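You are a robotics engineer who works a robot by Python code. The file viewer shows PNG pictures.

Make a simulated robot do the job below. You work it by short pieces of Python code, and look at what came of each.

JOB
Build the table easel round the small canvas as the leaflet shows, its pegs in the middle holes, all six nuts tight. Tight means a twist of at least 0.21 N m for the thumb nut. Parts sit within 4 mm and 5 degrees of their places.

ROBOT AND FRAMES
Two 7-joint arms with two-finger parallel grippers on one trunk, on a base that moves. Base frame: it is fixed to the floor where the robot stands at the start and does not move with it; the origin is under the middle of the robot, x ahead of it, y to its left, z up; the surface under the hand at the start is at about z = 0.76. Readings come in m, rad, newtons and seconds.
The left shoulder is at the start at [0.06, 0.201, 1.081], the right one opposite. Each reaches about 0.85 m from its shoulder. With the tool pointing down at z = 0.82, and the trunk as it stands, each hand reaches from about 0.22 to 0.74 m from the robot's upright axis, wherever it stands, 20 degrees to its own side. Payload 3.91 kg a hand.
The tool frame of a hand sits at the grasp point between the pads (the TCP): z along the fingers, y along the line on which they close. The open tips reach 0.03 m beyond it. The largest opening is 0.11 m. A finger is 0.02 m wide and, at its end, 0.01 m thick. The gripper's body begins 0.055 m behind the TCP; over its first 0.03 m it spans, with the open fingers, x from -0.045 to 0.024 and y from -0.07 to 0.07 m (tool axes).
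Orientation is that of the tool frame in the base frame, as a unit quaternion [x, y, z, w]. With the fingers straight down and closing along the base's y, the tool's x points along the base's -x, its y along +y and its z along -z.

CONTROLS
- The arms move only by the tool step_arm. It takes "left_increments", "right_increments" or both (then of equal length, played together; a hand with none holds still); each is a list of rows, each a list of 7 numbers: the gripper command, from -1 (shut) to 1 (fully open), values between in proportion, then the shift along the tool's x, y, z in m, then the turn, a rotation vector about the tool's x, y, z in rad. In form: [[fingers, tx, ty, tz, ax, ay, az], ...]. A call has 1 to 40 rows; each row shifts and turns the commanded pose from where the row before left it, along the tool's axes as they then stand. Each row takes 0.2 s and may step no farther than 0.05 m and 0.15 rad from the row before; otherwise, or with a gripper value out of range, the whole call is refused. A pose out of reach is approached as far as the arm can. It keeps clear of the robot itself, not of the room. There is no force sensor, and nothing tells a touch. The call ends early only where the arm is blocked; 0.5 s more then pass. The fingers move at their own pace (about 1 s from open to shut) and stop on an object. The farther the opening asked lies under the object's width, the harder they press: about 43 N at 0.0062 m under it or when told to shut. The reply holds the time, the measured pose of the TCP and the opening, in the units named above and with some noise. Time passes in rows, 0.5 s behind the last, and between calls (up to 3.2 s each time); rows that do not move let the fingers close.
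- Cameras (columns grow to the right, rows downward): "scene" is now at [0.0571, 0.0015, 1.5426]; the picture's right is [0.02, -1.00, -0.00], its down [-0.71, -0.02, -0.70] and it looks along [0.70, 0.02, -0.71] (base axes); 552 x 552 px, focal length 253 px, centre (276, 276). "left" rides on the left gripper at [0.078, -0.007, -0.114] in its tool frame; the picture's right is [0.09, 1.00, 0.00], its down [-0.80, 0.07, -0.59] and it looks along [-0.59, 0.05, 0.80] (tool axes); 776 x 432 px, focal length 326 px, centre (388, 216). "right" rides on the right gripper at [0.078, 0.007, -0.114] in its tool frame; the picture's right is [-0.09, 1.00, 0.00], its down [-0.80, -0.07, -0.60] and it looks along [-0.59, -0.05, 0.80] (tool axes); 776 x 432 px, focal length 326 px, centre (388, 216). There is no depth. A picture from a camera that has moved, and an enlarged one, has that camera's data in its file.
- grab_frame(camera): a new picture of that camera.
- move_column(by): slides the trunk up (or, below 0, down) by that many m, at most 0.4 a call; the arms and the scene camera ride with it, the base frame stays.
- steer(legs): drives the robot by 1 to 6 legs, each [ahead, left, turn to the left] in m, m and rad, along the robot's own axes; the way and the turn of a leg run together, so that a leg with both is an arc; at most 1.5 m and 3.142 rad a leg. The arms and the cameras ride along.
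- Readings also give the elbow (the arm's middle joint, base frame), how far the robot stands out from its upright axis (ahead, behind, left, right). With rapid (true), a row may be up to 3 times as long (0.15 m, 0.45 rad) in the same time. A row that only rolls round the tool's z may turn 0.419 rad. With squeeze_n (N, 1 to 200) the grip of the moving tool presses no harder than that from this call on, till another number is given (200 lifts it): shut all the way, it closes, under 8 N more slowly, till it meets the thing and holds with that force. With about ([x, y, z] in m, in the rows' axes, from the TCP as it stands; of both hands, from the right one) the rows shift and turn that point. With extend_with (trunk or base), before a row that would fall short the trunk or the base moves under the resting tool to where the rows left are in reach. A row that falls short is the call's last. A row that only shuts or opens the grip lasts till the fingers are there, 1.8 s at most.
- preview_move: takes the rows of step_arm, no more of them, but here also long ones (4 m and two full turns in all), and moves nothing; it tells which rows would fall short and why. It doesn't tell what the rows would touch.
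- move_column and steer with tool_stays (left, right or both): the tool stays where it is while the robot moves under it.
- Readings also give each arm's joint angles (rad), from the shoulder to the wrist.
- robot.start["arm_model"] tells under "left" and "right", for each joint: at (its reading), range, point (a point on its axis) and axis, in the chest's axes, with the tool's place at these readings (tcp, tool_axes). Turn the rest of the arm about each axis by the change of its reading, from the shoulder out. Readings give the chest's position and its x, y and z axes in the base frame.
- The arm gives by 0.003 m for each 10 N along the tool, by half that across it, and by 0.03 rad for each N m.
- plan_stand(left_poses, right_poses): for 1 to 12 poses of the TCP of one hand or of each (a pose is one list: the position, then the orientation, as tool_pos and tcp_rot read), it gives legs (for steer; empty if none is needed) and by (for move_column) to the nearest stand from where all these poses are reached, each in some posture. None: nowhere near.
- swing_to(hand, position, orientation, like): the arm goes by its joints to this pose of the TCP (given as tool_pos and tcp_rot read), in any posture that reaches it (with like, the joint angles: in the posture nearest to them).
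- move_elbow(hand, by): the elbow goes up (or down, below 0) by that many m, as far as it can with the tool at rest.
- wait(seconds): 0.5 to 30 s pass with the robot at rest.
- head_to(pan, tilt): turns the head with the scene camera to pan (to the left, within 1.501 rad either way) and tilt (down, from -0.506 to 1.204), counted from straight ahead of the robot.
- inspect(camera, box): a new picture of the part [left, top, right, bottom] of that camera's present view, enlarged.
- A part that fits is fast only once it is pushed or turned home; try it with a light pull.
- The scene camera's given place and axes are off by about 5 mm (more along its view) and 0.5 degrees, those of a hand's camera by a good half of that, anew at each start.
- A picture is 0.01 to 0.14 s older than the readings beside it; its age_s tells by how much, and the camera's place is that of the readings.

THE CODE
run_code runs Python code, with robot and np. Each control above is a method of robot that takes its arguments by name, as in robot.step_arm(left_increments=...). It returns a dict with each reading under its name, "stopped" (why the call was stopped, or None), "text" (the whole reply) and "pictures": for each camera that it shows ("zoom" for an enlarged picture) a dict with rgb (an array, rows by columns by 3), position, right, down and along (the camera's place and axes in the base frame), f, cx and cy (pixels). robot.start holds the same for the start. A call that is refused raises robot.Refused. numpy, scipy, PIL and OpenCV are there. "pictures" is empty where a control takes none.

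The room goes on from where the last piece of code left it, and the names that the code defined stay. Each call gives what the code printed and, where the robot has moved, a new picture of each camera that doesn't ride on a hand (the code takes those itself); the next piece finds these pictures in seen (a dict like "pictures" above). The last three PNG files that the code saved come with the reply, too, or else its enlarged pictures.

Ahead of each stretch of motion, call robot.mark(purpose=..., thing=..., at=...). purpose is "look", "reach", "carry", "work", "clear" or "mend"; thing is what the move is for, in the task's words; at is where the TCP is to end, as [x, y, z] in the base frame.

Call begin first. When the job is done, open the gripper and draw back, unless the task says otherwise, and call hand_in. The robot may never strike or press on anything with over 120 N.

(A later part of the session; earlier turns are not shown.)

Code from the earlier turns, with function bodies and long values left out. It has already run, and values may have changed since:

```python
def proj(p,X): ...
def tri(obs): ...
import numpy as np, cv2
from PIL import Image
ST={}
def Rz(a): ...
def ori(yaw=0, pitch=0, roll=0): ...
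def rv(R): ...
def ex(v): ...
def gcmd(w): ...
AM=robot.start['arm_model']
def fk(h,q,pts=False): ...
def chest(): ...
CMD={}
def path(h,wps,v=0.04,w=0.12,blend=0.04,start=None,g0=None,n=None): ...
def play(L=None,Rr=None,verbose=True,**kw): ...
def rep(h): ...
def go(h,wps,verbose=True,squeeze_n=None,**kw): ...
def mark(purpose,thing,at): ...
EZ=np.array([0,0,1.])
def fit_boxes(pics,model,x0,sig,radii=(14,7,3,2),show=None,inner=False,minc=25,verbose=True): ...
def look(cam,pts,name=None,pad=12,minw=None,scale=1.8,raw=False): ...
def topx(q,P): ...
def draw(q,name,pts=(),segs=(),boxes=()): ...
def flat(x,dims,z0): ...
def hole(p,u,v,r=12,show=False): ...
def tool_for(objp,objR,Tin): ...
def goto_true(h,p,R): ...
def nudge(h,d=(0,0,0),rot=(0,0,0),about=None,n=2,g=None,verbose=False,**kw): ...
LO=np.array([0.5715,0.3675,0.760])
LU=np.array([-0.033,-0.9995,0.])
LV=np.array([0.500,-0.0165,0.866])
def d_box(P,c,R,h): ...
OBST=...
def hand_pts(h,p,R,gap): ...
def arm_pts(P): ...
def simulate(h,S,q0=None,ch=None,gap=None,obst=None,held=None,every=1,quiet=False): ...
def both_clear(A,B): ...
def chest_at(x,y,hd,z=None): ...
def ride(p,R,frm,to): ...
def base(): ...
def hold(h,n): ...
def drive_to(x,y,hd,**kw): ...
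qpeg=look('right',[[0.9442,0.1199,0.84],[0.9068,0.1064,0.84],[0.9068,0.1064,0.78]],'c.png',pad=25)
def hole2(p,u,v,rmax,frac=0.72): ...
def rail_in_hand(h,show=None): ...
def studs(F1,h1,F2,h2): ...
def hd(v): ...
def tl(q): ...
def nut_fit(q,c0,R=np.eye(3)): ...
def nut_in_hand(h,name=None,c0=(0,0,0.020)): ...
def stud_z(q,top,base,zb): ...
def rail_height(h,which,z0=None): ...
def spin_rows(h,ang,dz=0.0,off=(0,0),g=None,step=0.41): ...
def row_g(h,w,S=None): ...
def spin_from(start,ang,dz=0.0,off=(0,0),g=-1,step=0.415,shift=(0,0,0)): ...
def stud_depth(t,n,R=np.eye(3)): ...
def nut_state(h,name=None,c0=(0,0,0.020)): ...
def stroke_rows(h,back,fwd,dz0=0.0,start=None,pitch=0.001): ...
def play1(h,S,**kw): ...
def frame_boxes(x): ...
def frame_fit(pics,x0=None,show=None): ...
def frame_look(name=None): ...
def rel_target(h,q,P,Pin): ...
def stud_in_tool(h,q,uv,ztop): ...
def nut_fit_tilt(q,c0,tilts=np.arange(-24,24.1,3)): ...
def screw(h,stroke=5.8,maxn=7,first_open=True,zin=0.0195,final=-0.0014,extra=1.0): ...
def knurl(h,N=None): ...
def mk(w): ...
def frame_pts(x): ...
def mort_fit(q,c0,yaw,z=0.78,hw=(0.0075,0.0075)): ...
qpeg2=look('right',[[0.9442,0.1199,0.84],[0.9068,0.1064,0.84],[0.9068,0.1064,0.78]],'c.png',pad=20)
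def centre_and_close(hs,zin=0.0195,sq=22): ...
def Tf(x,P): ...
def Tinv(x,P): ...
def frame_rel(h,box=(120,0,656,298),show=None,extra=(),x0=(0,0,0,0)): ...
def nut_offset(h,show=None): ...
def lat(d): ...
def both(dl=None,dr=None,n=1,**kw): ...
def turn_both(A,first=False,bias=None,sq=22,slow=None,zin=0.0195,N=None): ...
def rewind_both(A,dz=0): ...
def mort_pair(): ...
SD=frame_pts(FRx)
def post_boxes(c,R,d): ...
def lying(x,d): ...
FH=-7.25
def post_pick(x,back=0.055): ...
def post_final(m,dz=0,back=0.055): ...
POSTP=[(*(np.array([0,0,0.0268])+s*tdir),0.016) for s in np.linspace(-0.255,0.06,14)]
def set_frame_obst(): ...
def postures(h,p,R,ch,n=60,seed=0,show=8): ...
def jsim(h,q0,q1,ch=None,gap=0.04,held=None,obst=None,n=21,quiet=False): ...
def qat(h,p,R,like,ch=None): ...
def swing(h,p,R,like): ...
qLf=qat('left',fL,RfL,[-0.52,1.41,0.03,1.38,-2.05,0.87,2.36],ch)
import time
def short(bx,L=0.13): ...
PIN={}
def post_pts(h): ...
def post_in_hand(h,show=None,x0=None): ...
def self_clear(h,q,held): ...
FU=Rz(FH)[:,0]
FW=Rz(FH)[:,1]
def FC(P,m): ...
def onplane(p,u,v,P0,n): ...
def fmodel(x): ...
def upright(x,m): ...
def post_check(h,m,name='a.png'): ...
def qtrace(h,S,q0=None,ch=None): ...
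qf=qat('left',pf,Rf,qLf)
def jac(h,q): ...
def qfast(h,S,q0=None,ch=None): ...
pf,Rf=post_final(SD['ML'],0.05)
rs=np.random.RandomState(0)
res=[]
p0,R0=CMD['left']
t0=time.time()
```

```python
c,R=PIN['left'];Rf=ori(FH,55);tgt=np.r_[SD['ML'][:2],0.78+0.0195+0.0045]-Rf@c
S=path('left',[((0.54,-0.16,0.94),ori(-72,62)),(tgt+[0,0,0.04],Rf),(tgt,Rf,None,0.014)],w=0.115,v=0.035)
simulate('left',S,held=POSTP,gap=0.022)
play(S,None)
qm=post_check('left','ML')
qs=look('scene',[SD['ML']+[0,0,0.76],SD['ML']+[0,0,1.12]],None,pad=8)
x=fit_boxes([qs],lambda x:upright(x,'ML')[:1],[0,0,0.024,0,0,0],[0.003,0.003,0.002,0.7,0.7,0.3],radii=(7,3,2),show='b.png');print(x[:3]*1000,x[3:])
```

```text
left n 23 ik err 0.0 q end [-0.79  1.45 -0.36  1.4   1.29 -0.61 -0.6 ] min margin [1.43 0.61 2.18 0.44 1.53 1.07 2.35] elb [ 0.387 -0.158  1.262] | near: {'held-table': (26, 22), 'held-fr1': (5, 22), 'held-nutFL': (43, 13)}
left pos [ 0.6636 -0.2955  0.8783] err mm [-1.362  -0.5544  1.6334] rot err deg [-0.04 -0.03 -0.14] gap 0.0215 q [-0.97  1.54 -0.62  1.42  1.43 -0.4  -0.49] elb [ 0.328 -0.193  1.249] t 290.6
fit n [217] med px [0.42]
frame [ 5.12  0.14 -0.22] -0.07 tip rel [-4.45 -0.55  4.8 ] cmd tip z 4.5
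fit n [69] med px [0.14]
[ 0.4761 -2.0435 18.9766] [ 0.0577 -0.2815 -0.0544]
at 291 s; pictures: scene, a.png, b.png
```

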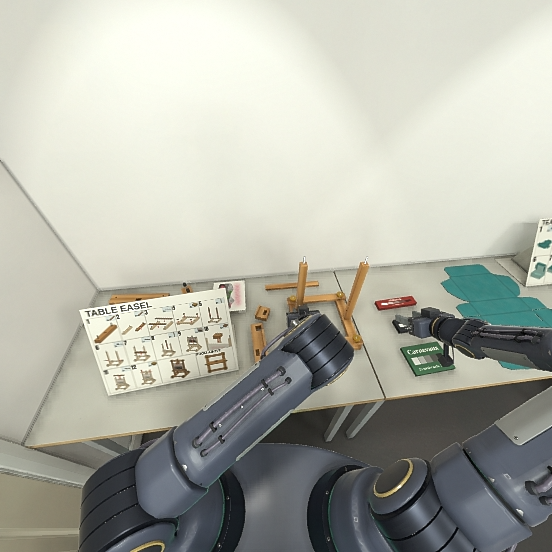

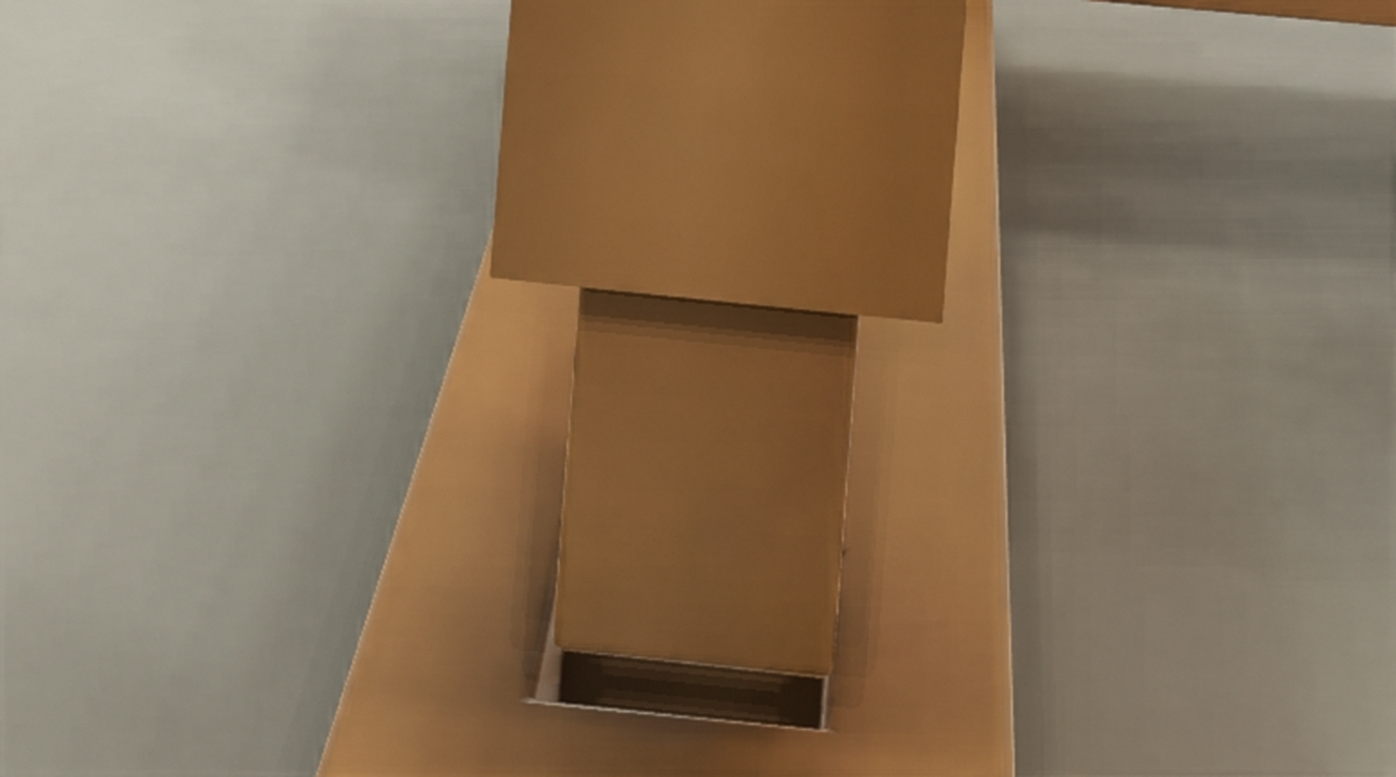

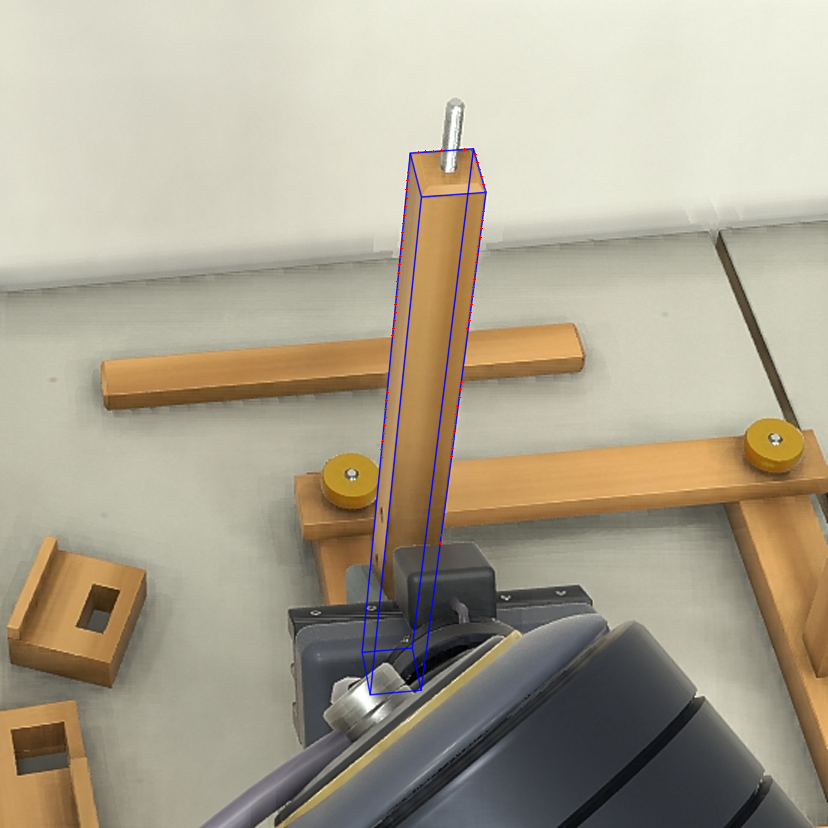

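```python
p0=CMD['left'][0]+0.0044*FU+0.0006*FW-[0,0,0.0036]
go('left',[(p0,)],blend=0,n=2)
qm=post_check('left','ML')
```

```text
left pos [ 0.6691 -0.2948  0.8738] err mm [-0.3025  0.1057  0.7334] rot err deg [-0.09 -0.13 -0.29] gap 0.0215 q [-0.97  1.56 -0.64  1.4   1.44 -0.38 -0.49] elb [ 0.333 -0.193  1.243] t 291.4
fit n [213] med px [0.45]
frame [ 3.57 -0.68  1.41] -0.02 tip rel [ 0.94 -0.09  1.53] cmd tip z 0.9
at 291 s; pictures: scene, a.png
```

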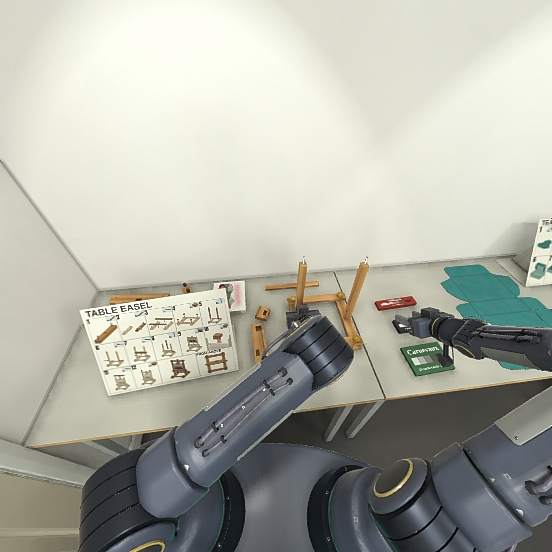

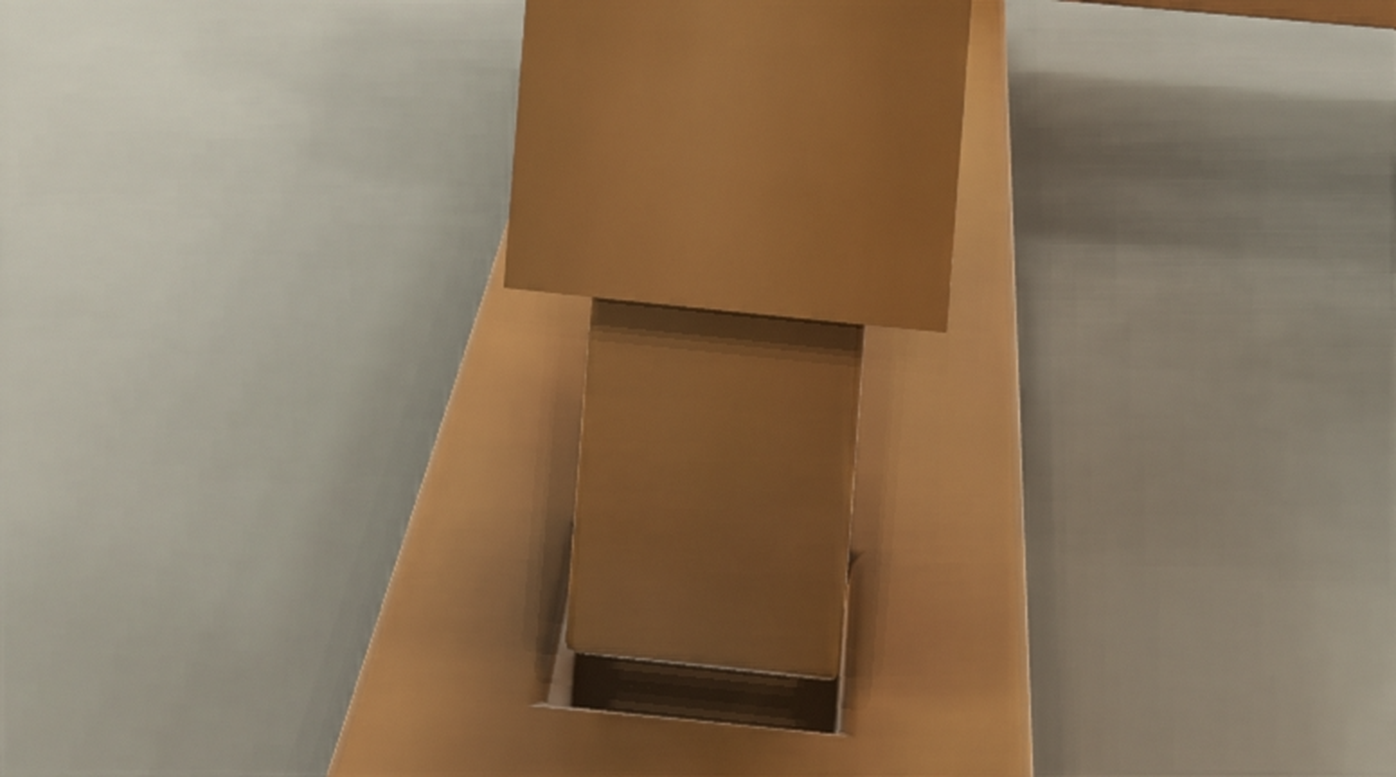

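```python
p0=CMD['left'][0]-0.0008*FU+0.0001*FW
S=path('left',[(p0-[0,0,0.0005],)],blend=0,n=1);S+=path('left',[(p0-[0,0,0.0055],)],blend=0,n=2,start=S[-1][:2])
play(S,None)
qm=post_check('left','ML')
```

```text
left pos [ 0.6675 -0.2956  0.8687] err mm [-1.1216 -0.8945  1.1334] rot err deg [-0.18  0.08 -0.35] gap 0.0215 q [-0.97  1.57 -0.64  1.4   1.42 -0.38 -0.46] elb [ 0.333 -0.194  1.24 ] t 293.1
fit n [219] med px [0.41]
frame [4.23 0.34 1.76] -0.06 tip rel [-0.52  0.45 -4.62] cmd tip z -4.6
at 293 s; pictures: scene, a.png
```

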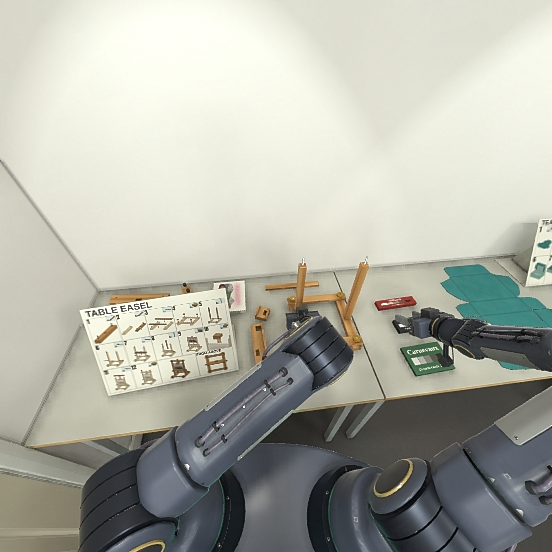

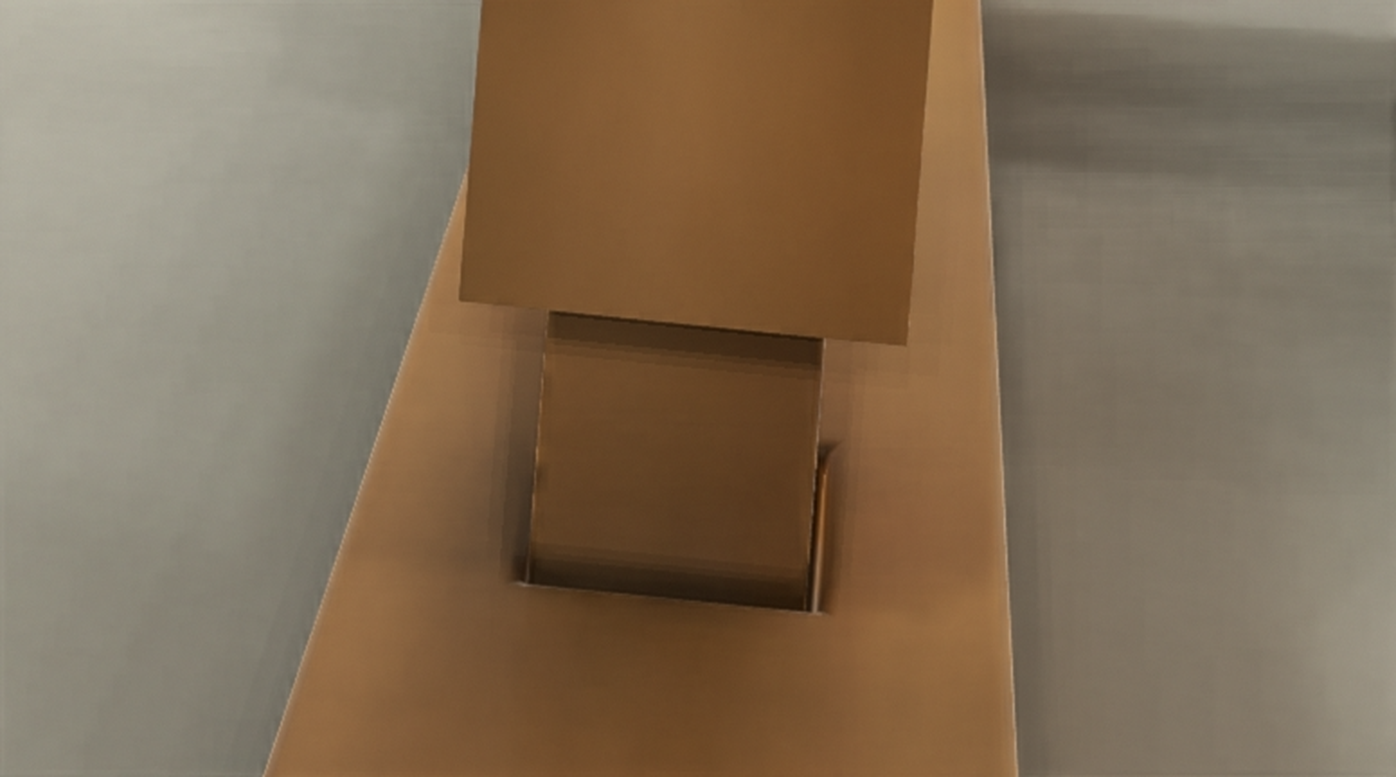

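```python
mark('work','post',CMD['left'][0]-[0,0,0.018])
nudge('left',-0.0002*FW+[0,0,-0.0185],n=5,verbose=True)
qm=post_check('left','ML')
def leafpt(a,b): return LO+a*LU+b*LV
q=look('scene',[leafpt(0.0,0.10),leafpt(0.0,0.19),leafpt(0.17,0.10),leafpt(0.17,0.19)],'b.png',pad=2)
q=look('scene',[leafpt(0.25,0.10),leafpt(0.25,0.19),leafpt(0.42,0.10),leafpt(0.42,0.19)],'c.png',pad=2)
```

```text
left pos [ 0.667  -0.2955  0.8539] err mm [-1.5963 -0.5961  4.8334] rot err deg [-0.15 -0.28 -0.19] gap 0.0215 q [-0.96  1.61 -0.63  1.37  1.41 -0.4  -0.43] elb [ 0.334 -0.196  1.226] t 294.3
fit n [258] med px [0.39]
frame [ 4.98 -0.8   1.2 ] -0.01 tip rel [ -0.77   0.3  -19.13] cmd tip z -23.1
at 294 s; pictures: scene, a.png, b.png, c.png
```

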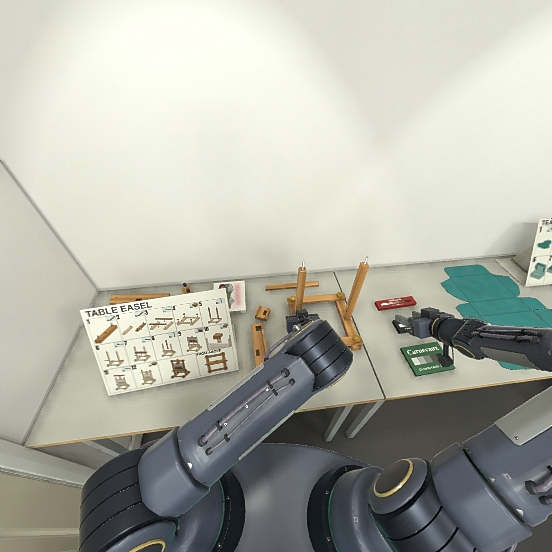

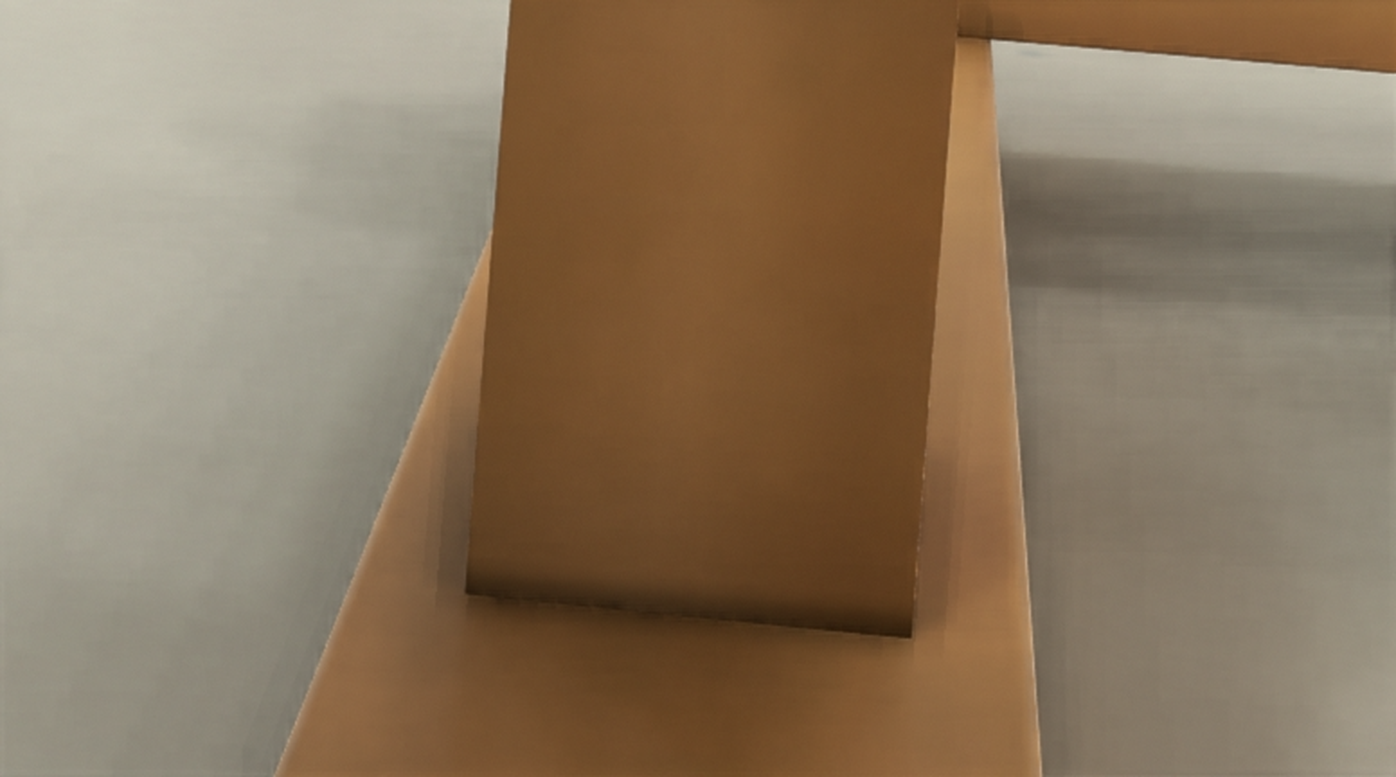

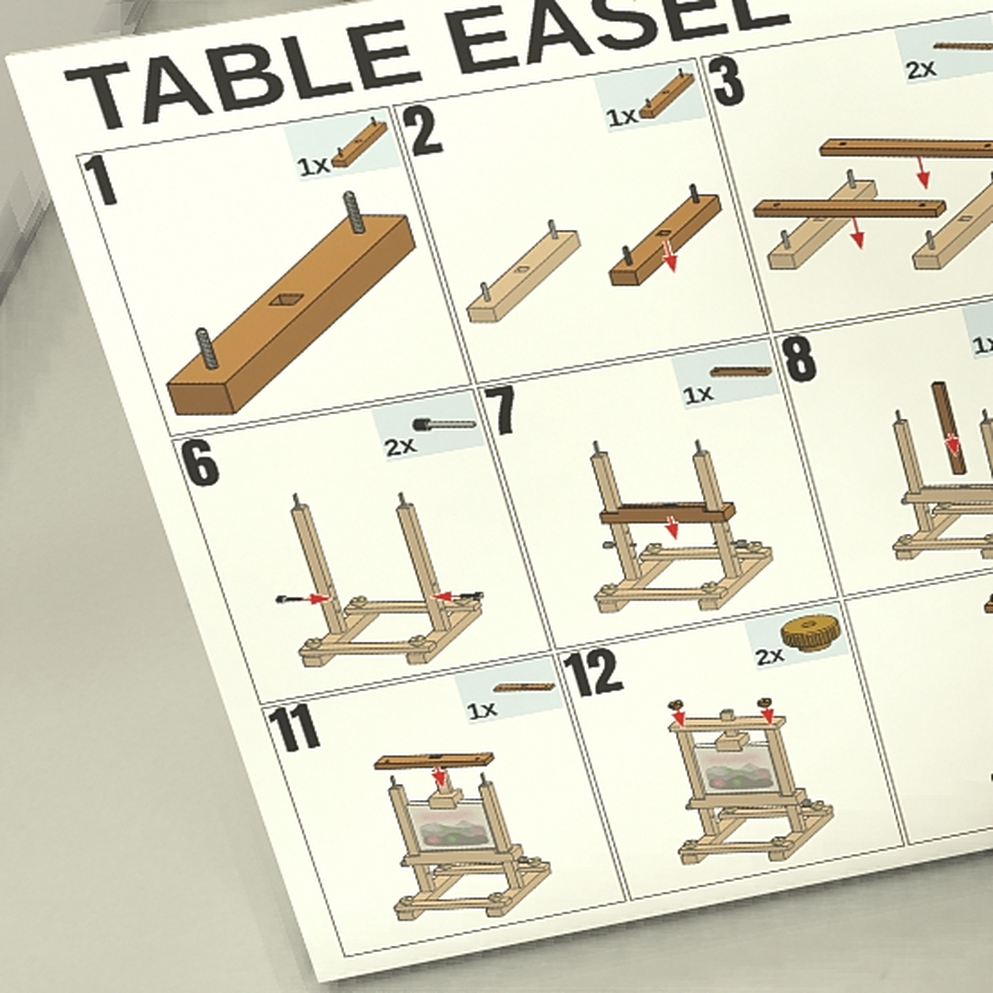

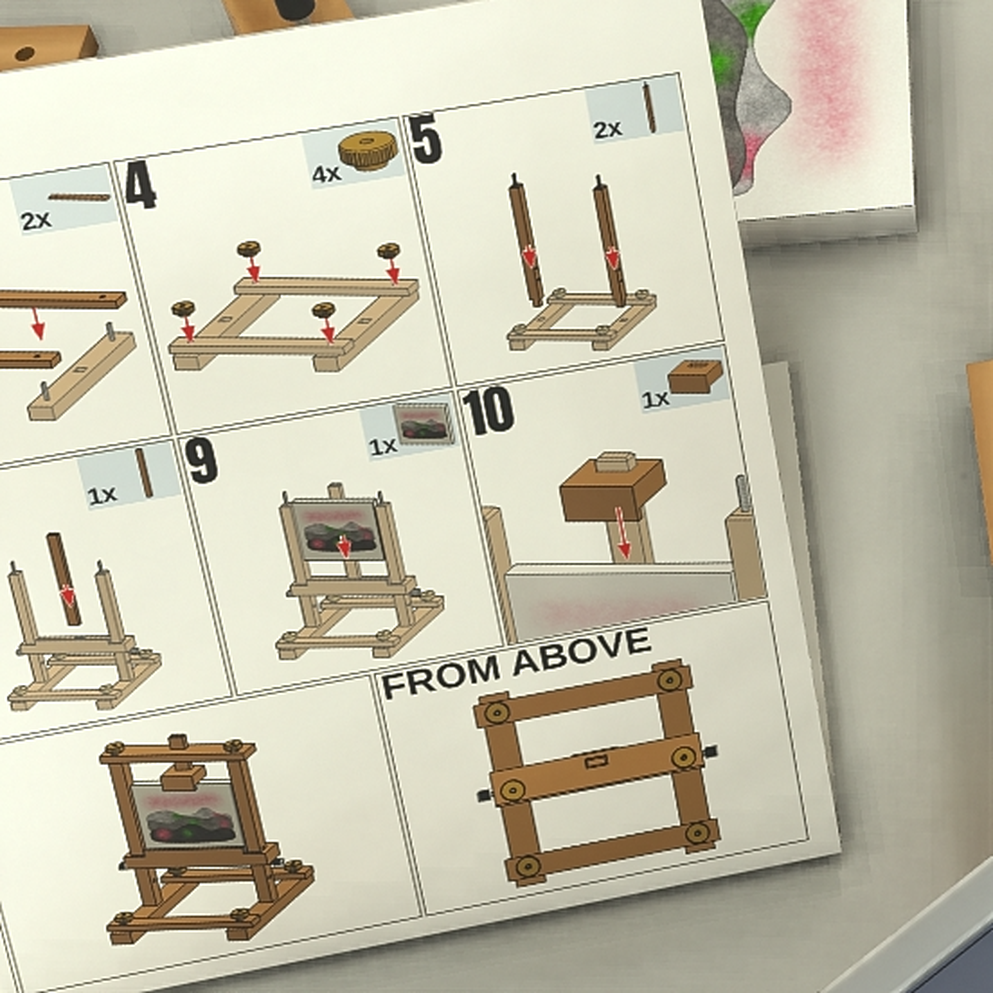

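```python
qc=look('scene',[leafpt(0.25,0.10),leafpt(0.25,0.19),leafpt(0.42,0.10),leafpt(0.42,0.19)],None,pad=2)
def leaf_rect(a0,a1,b0,b1,name,res=0.00008,q=None):
    if q is None: q=look('scene',[leafpt(a0,b0),leafpt(a1,b1),leafpt(a0,b1),leafpt(a1,b0)],None,pad=1,minw=40)
    A,B=np.meshgrid(np.arange(a0,a1,res),np.arange(b1,b0,-res));P=LO+A[...,None]*LU+B[...,None]*LV
    uv=proj(q,P.reshape(-1,3)).reshape(A.shape+(2,)).astype(np.float32)
    im=cv2.remap(np.asarray(q['rgb']).astype(np.uint8),uv[...,0]-.5,uv[...,1]-.5,cv2.INTER_CUBIC);Image.fromarray(im).save(name);return im
leaf_rect(0.29,0.41,0.005,0.095,'a.png',res=0.0001)
leaf_rect(0.01,0.17,0.09,0.18,'b.png',res=0.00011)
im=np.asarray(qpeg['rgb']).astype(np.uint8);im2=np.asarray(qpeg2['rgb']).astype(np.uint8);print(im.shape,im2.shape,qpeg.get('cam'),qpeg2.get('cam'),qpeg['position'],qpeg2['position'])
Hh=max(im.shape[0],im2.shape[0]);Image.fromarray(np.hstack([np.pad(i,((0,Hh-i.shape[0]),(0,0),(0,0))) for i in(im,im2)])).save('c.png')
```

```text
(432, 776, 3) (432, 776, 3) right right [0.7999 0.1015 0.9927] [0.8076 0.1786 0.9808]
at 294 s; pictures: a.png, b.png, c.png
```

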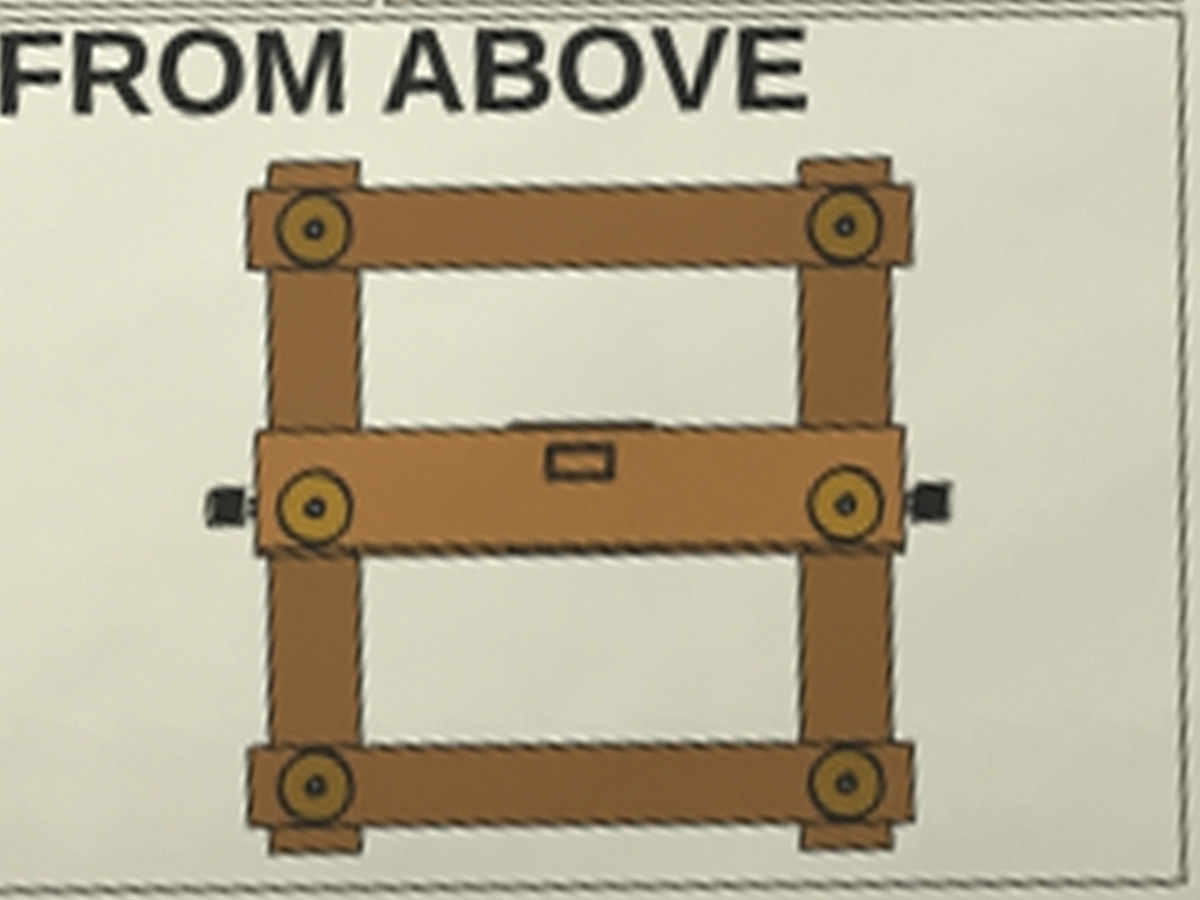

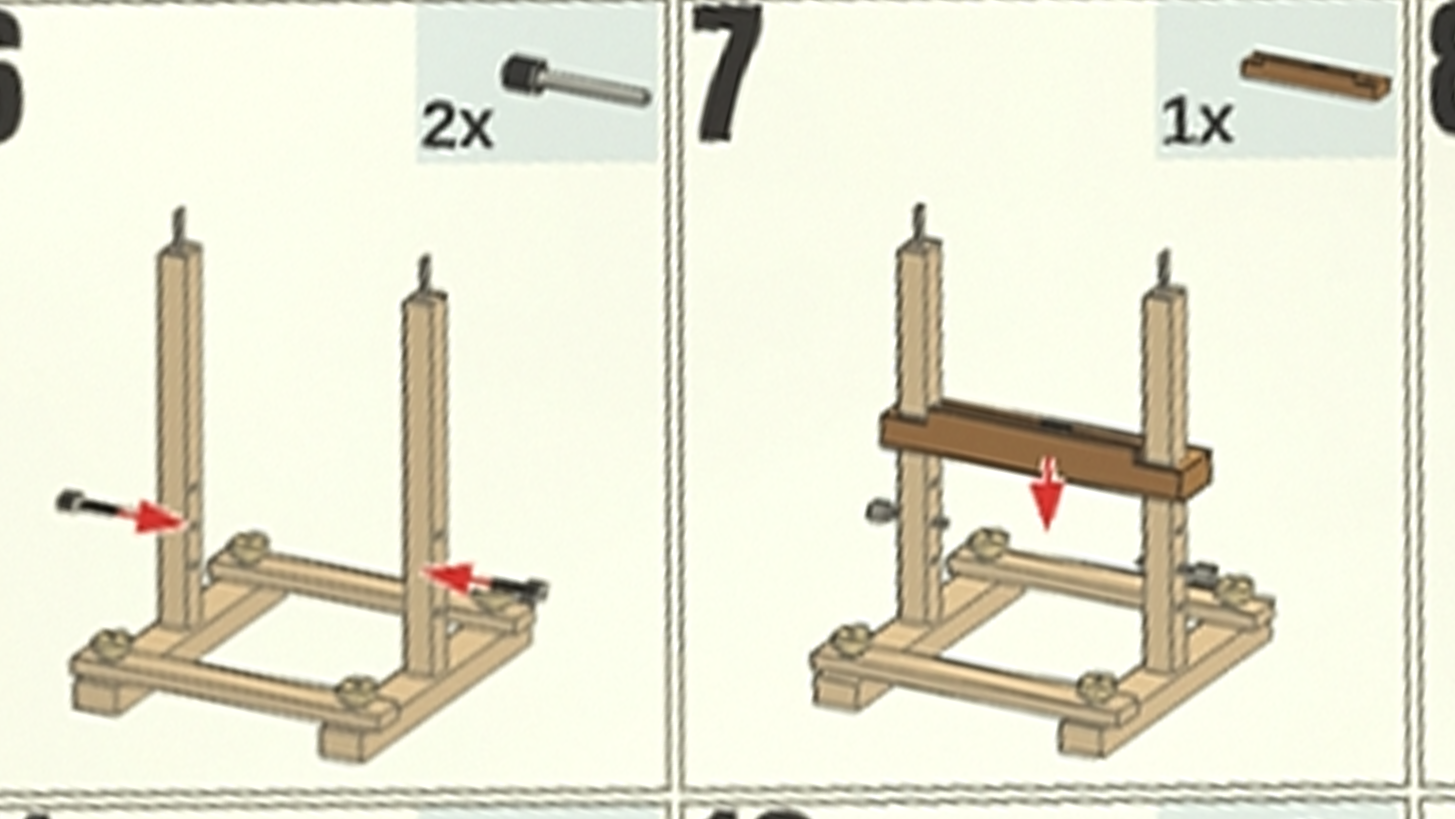

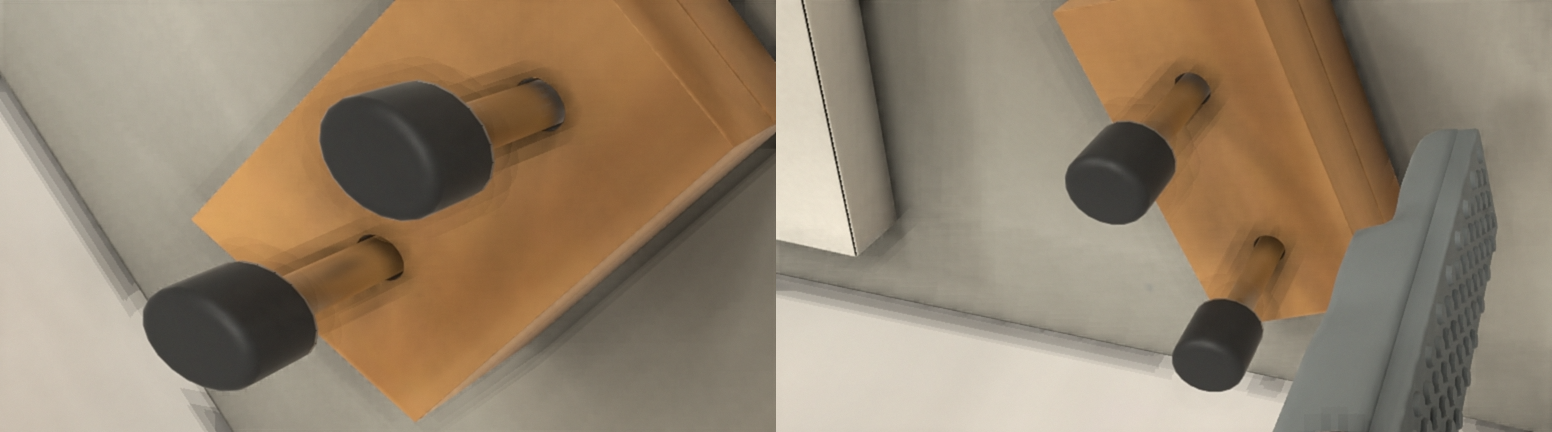

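```python
OBST['postL']=(np.r_[SD['ML'][:2],0.78+0.16],Rz(FH),np.array([0.011,0.011,0.16]))
def ellipse_top(q,c0):
    pass
print(tri([(qpeg,378,155),(qpeg2,1112-776,182)]),tri([(qpeg,199,330),(qpeg2,1210-776,360)]))
print(tri([(qpeg,540,105),(qpeg2,1193-776,89)]),tri([(qpeg,380,258),(qpeg2,1268-776,251)]))
PEG={'left':np.array([0.9435,0.120,0.833]),'right':np.array([0.906,0.106,0.833])}
BETA=55;GZ=0.016
def peg_pick(h,psi): R=ori(psi,BETA);return PEG[h]-R[:,2]*GZ,R
def peg_ins(h,d,phi=20):
    """d: head centre from the post's centre"""
    sg=1 if h=='left' else -1;a=-sg*FW;r=np.cos(np.radians(phi))*FU-np.sin(np.radians(phi))*EZ;b=np.radians(BETA)
    z=np.cos(b)*a+np.sin(b)*r;x=np.sin(b)*a-np.cos(b)*r;R=np.array([x,np.cross(z,x),z]).T
    c=np.r_[SD['ML' if h=='left' else 'MR'][:2],0.858]-a*d;return c-z*GZ,R
for st in((0.32,0.02,0),(0.30,-0.02,5)):
    ch=chest_at(*st);print('stand',st)
    for h,psi in(('left',-75),('right',80)):
        print(h);postures(h,*peg_pick(h,psi),ch,n=40,show=4)
ch=chest_at(0.11,-0.30,-8)
for h in('left','right'):
    print(h);postures(h,*peg_ins(h,0.068),ch,n=40,show=5)
```

```text
(array([0.9066, 0.1059, 0.8362]), [0.0009, 0.0009]) (array([0.9453, 0.1194, 0.8356]), [0.0003, 0.0003])
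(array([0.9058, 0.1064, 0.7979]), [0.0, 0.0]) (array([0.9431, 0.1203, 0.799 ]), [0.0003, 0.0003])
stand (0.32, 0.02, 0)
left
   [ 0.31  1.32  0.12  1.1   0.73  0.81 -2.17] elb [0.69 0.34 1.19] margin 0.74 clear 0.039
   [ 0.53  1.39  0.55  1.1   0.12  0.71 -1.86] elb [0.67 0.4  1.14] margin 0.67 clear 0.006
   [ 0.15  1.33 -0.2   1.1  -2.05 -0.95  0.83] elb [0.7  0.29 1.2 ] margin 0.73 clear 0.05
   [-0.04  1.4  -0.58  1.1  -1.68 -1.16  0.76] elb [0.71 0.23 1.2 ] margin 0.66 clear 0.053
right
   [ 0.08  1.43  0.28  1.18  0.7   0.52 -2.1 ] elb [ 0.71 -0.22  1.18] margin 0.63 clear 0.032
   [-0.27  1.44 -0.33  1.18 -1.68 -0.86  0.77] elb [ 0.7  -0.11  1.22] margin 0.62 clear 0.059
   [-0.21  1.42 -0.23  1.18  1.36  0.79 -2.36] elb [ 0.71 -0.13  1.21] margin 0.64 clear 0.064
   [ 0.25  1.51  0.6   1.18  0.05  0.44 -1.69] elb [ 0.7  -0.27  1.13] margin 0.55 clear -0.028
stand (0.3, -0.02, 5)
left
   [ 0.23  1.44  0.06  0.82  0.68  0.99 -2.07] elb [0.66 0.3  1.16] margin 0.62 clear 0.014
   [ 0.12  1.45 -0.24  0.82 -2.13 -1.08  0.98] elb [0.67 0.27 1.17] margin 0.61 clear 0.023
   [ 0.08  1.46 -0.32  0.82  1.1   1.12 -2.19] elb [0.67 0.25 1.17] margin 0.6 clear 0.025
   [ 0.39  1.48  0.47  0.82  0.19  0.91 -1.87] elb [0.64 0.34 1.13] margin 0.58 clear -0.008
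right
   [ 0.09  1.44  0.28  1.12  0.72  0.5  -2.06] elb [ 0.71 -0.23  1.17] margin 0.62 clear 0.023
   [-0.24  1.45 -0.33  1.12 -1.67 -0.82  0.82] elb [ 0.7  -0.13  1.21] margin 0.61 clear 0.058
   [-0.19  1.44 -0.24  1.12  1.39  0.77 -2.31] elb [ 0.7  -0.14  1.21] margin 0.62 clear 0.062
   [ 0.25  1.52  0.59  1.12  0.07  0.43 -1.66] elb [ 0.71 -0.27  1.13] margin 0.54 clear -0.031
left
   [ 0.62  1.23  0.26  1.77 -1.07 -0.81  1.48] elb [0.48 0.07 1.19] margin 0.83 clear 0.043
   [ 0.51  1.21  0.13  1.77  2.11  0.91 -1.59] elb [0.49 0.04 1.2 ] margin 0.76 clear 0.043
   [ 0.18  1.23 -0.27  1.77  2.24  1.18 -1.37] elb [ 0.52 -0.06  1.23] margin 0.62 clear 0.043
   [ 0.31  1.21 -0.12  1.77 -0.96 -1.08  1.69] elb [ 0.51 -0.02  1.22] margin 0.85 clear 0.043
   [-0.16  1.4  -0.7   1.77 -0.67 -1.47  2.07] elb [ 0.52 -0.18  1.21] margin 0.54 clear 0.043
right
   [ 0.64  1.19  0.19  1.71 -1.24 -0.82  1.66] elb [ 0.36 -0.76  1.2 ] margin 0.87 clear 0.109
   [ 0.6   1.18  0.14  1.71  1.92  0.86 -1.46] elb [ 0.37 -0.75  1.2 ] margin 0.88 clear 0.109
   [ 0.33  1.19 -0.2   1.71 -1.08 -1.11  1.81] elb [ 0.41 -0.69  1.23] margin 0.87 clear 0.109
   [ 0.32  1.19 -0.21  1.71  2.07  1.12 -1.32] elb [ 0.42 -0.68  1.23] margin 0.79 clear 0.109
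   [ 0.96  1.32  0.61  1.71 -1.41 -0.48  1.52] elb [ 0.29 -0.81  1.13] margin 0.74 clear 0.109
at 294 s; pictures: none, as the robot has not moved
```

```python
PEG={'left':np.array([0.9443,0.1198,0.831]),'right':np.array([0.9062,0.1061,0.831])}
b0=base();ST2=(0.35,0.05,0);ch2=chest_at(*ST2)
def ride_sim(h,q,b0,b1,gap=0.03,held=None,n=12,obst=None):
    best={};ob=dict(OBST);ob.update(obst or {})
    for t in np.linspace(0,1,n):
        b=np.array(b0)*(1-t)+np.array(b1)*t;c,Cm=chest_at(*b);p,R,P=fk(h,q,True);p=Cm@p+c;R=Cm@R;P=P@Cm.T+c
        parts={'arm':arm_pts(P),'hand':hand_pts(h,p,R,gap)}
        if held is not None: parts['held']=(p+np.array(held)[:,:3]@R.T,np.array(held)[:,3])
        for pn,(X,r) in parts.items():
            for nm,bx in ob.items():
                d=float((d_box(X,*bx)-r).min())
                if d<best.get((pn,nm),(9,))[0]: best[(pn,nm)]=(d,round(t,2))
    print(h,'ride near:',{k[0]+'-'+k[1]:(round(v[0]*1000),v[1]) for k,v in best.items() if v[0]<0.05})
pkL,RkL=peg_pick('left',-75);pkR,RkR=peg_pick('right',80)
preL=pkL-RkL[:,2]*0.05+[0,0,0.01];preR=pkR-RkR[:,2]*0.075+[0,0,0.0]
upL=(np.array([0.88,0.20,1.13]),ori(-50,55));upR=(np.array([0.84,-0.08,1.12]),ori(45,55))
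uL=ride(*upL,ST2,b0);uR=ride(*upR,ST2,b0);print(uL[0],uR[0])
pL,RL_=CMD['left'];pL=pL+[0,0,0.004]
SLa=path('left',[(pL-RL_[:,2]*0.06,RL_),((0.56,-0.18,1.04),ori(-30,55)),uL],start=(pL,RL_),g0=gcmd(0.05),v=0.045)
SRa=path('right',[((0.50,-0.45,1.10),ori(15,55)),uR],v=0.04)
qL=simulate('left',SLa);A=simulate.pts;qR=simulate('right',SRa);print(both_clear(A,simulate.pts))
print(qfast('left',SLa)[0][-1].round(2),qfast('right',SRa)[0][-1].round(2))
ride_sim('left',qL,b0,ST2);ride_sim('right',qR,b0,ST2)
SLb=path('left',[((0.92,0.19,0.98),ori(-70,55)),(preL,RkL),(pkL,RkL)],start=upL,g0=gcmd(0.03));SRb=path('right',[((0.885,0.0,0.98),ori(75,55)),(preR,RkR)],start=upR,g0=gcmd(0.03))
qL2=simulate('left',SLb,qL,ch2);A=simulate.pts;qR2=simulate('right',SRb,qR,ch2);print(both_clear(A,simulate.pts))
```

```text
[ 0.6538 -0.0605  1.13  ] [ 0.5429 -0.3207  1.12  ]
left n 13 ik err 0.0001 q end [-0.04  0.36 -0.19  1.87 -2.08 -0.63  1.23] min margin [1.19 0.47 1.94 0.42 0.78 1.38 1.77] elb [0.353 0.175 1.442] | near: {'hand-postL': (14, 0)}
right n 11 ik err 0.0 q end [ 0.37  0.3   0.41  2.08 -2.05 -0.29  1.23] min margin [1.39 1.47 2.16 0.54 0.81 1.63 1.78] elb [ 0.159 -0.448  1.434] | near: {}
(107, 1)
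[ 0.25  0.36  0.16  1.87 -2.24 -0.53  1.35] [ 0.38  0.3   0.42  2.08 -2.06 -0.28  1.23]
left ride near: {}
right ride near: {'hand-postL': (33, np.float64(0.27))}
left n 10 ik err 0.0 q end [ 0.17  1.28 -0.06  1.26 -2.08 -0.8   0.76] min margin [2.06 0.78 2.39 0.79 0.75 1.15 1.81] elb [0.727 0.337 1.216] | near: {'hand-wallB': (44, 9), 'hand-pegs': (-21, 9)}
right n 9 ik err 0.0 q end [ 0.26  1.19  0.28  1.49 -2.41 -0.54  0.91] min margin [1.86 0.87 2.15 0.59 0.46 1.46 1.81] elb [ 0.711 -0.27   1.235] | near: {'hand-pegs': (35, 8)}
(60, 9)
at 294 s; pictures: none, as the robot has not moved
```

```python
mark('clear','post',uL[0])
go('left',[(pL,RL_,gcmd(0.05))],blend=0,n=1,verbose=False);print(ST['left_finger_gap']);assert ST['left_finger_gap']>0.035
upR=(np.array([0.84,-0.07,1.14]),ori(45,55));uR=ride(*upR,ST2,b0)
SLa=path('left',[(pL-RL_[:,2]*0.06,RL_),((0.56,-0.18,1.04),ori(-30,55),gcmd(0.03)),uL],v=0.042)
SRa=path('right',[((0.50,-0.45,1.10),ori(15,55),gcmd(0.03)),uR],v=0.04,n=len(SLa))
mark('reach','pegs',pkL)
play(SLa,SRa)
ride_sim('left',ST['left_joint angles'],b0,ST2);ride_sim('right',ST['right_joint angles'],b0,ST2)
qs=look('scene',[SD['ML']+[0,0,0.76],SD['ML']+[0,0,1.12],SD['MR']+[0,0,0.76],SD['MR']+[0,0,1.12]],'b.png',pad=15)
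```

```text
0.0494
left pos [ 0.6517 -0.059   1.1305] err mm [-2.0572  1.5449  0.5   ] rot err deg [-0.24 -0.05 -0.26] gap 0.0298 q [ 0.27  0.34  0.19  1.89 -2.25 -0.53  1.35] elb [0.354 0.212 1.43 ] t 298.9
right pos [ 0.5459 -0.3112  1.1406] err mm [ 0.4607 -0.1212  0.6   ] rot err deg [-0.12  0.35 -0.12] gap 0.0296 q [ 0.31  0.25  0.39  2.07 -2.22 -0.3   1.45] elb [ 0.15  -0.434  1.44 ] t 298.9
left ride near: {}
right ride near: {'hand-postL': (47, np.float64(0.27))}
at 299 s; pictures: scene, b.png
```

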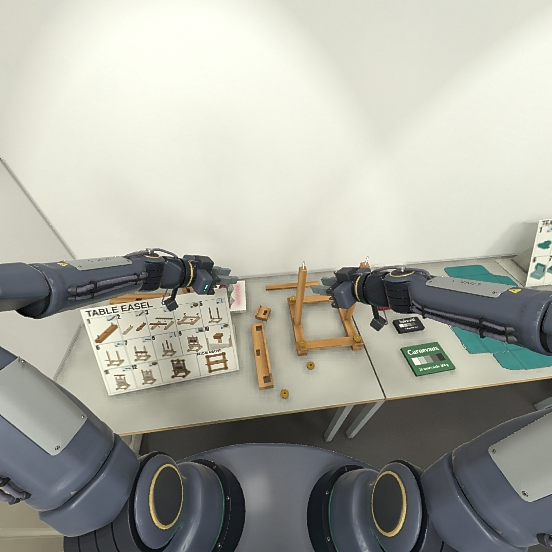

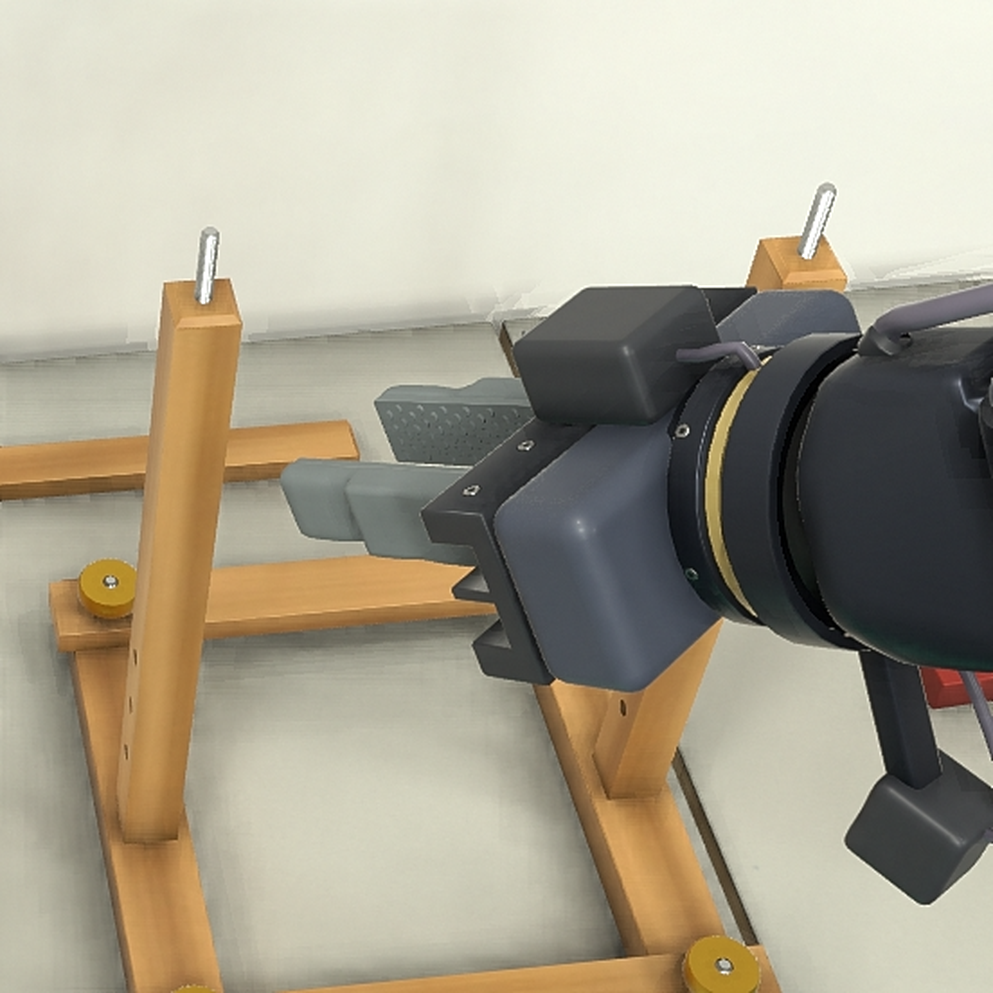

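```python
QSH2=look('scene',[(0.47,-0.10,0.77),(0.81,-0.22,0.77),(0.72,-0.10,0.77)],'a.png',pad=6)
QCL2=look('scene',[(0.77,-0.175,0.775)],'b.png',minw=50)
QMA2=look('scene',[(0.90,-0.21,0.77),(0.88,-0.45,0.77)],None,pad=6)
QPT=look('right',[SD['ML']+[0,0,1.06],SD['ML']+[0,0,1.11]],'c.png',pad=20)
draw(QPT,'c.png',boxes=upright([0,0,0,0,0,0],'ML'),pts=[SD['ML']+[0,0,1.071+0.027]])
drive_to(*ST2)
rep('left');rep('right')
```

```text
base [0.3505, 0.0484, -0.007] None [0.566, 0.287, 0.409, 0.405]
left pos [0.8791 0.202  1.1305] err mm [-0.2482  0.6738 -0.5626] rot err deg [-0.06 -0.03 -0.03] gap 0.0298 q [ 0.27  0.34  0.19  1.89 -2.25 -0.53  1.35] elb [0.517 0.381 1.429] t 300.7
right pos [ 0.8397 -0.0669  1.1414] err mm [-0.3893  1.2878  0.957 ] rot err deg [ 0.07 -0.    0.14] gap 0.0296 q [ 0.32  0.24  0.4   2.08 -2.2  -0.3   1.44] elb [ 0.488 -0.292  1.444] t 300.7
at 301 s; pictures: scene, a.png, b.png, c.png
```

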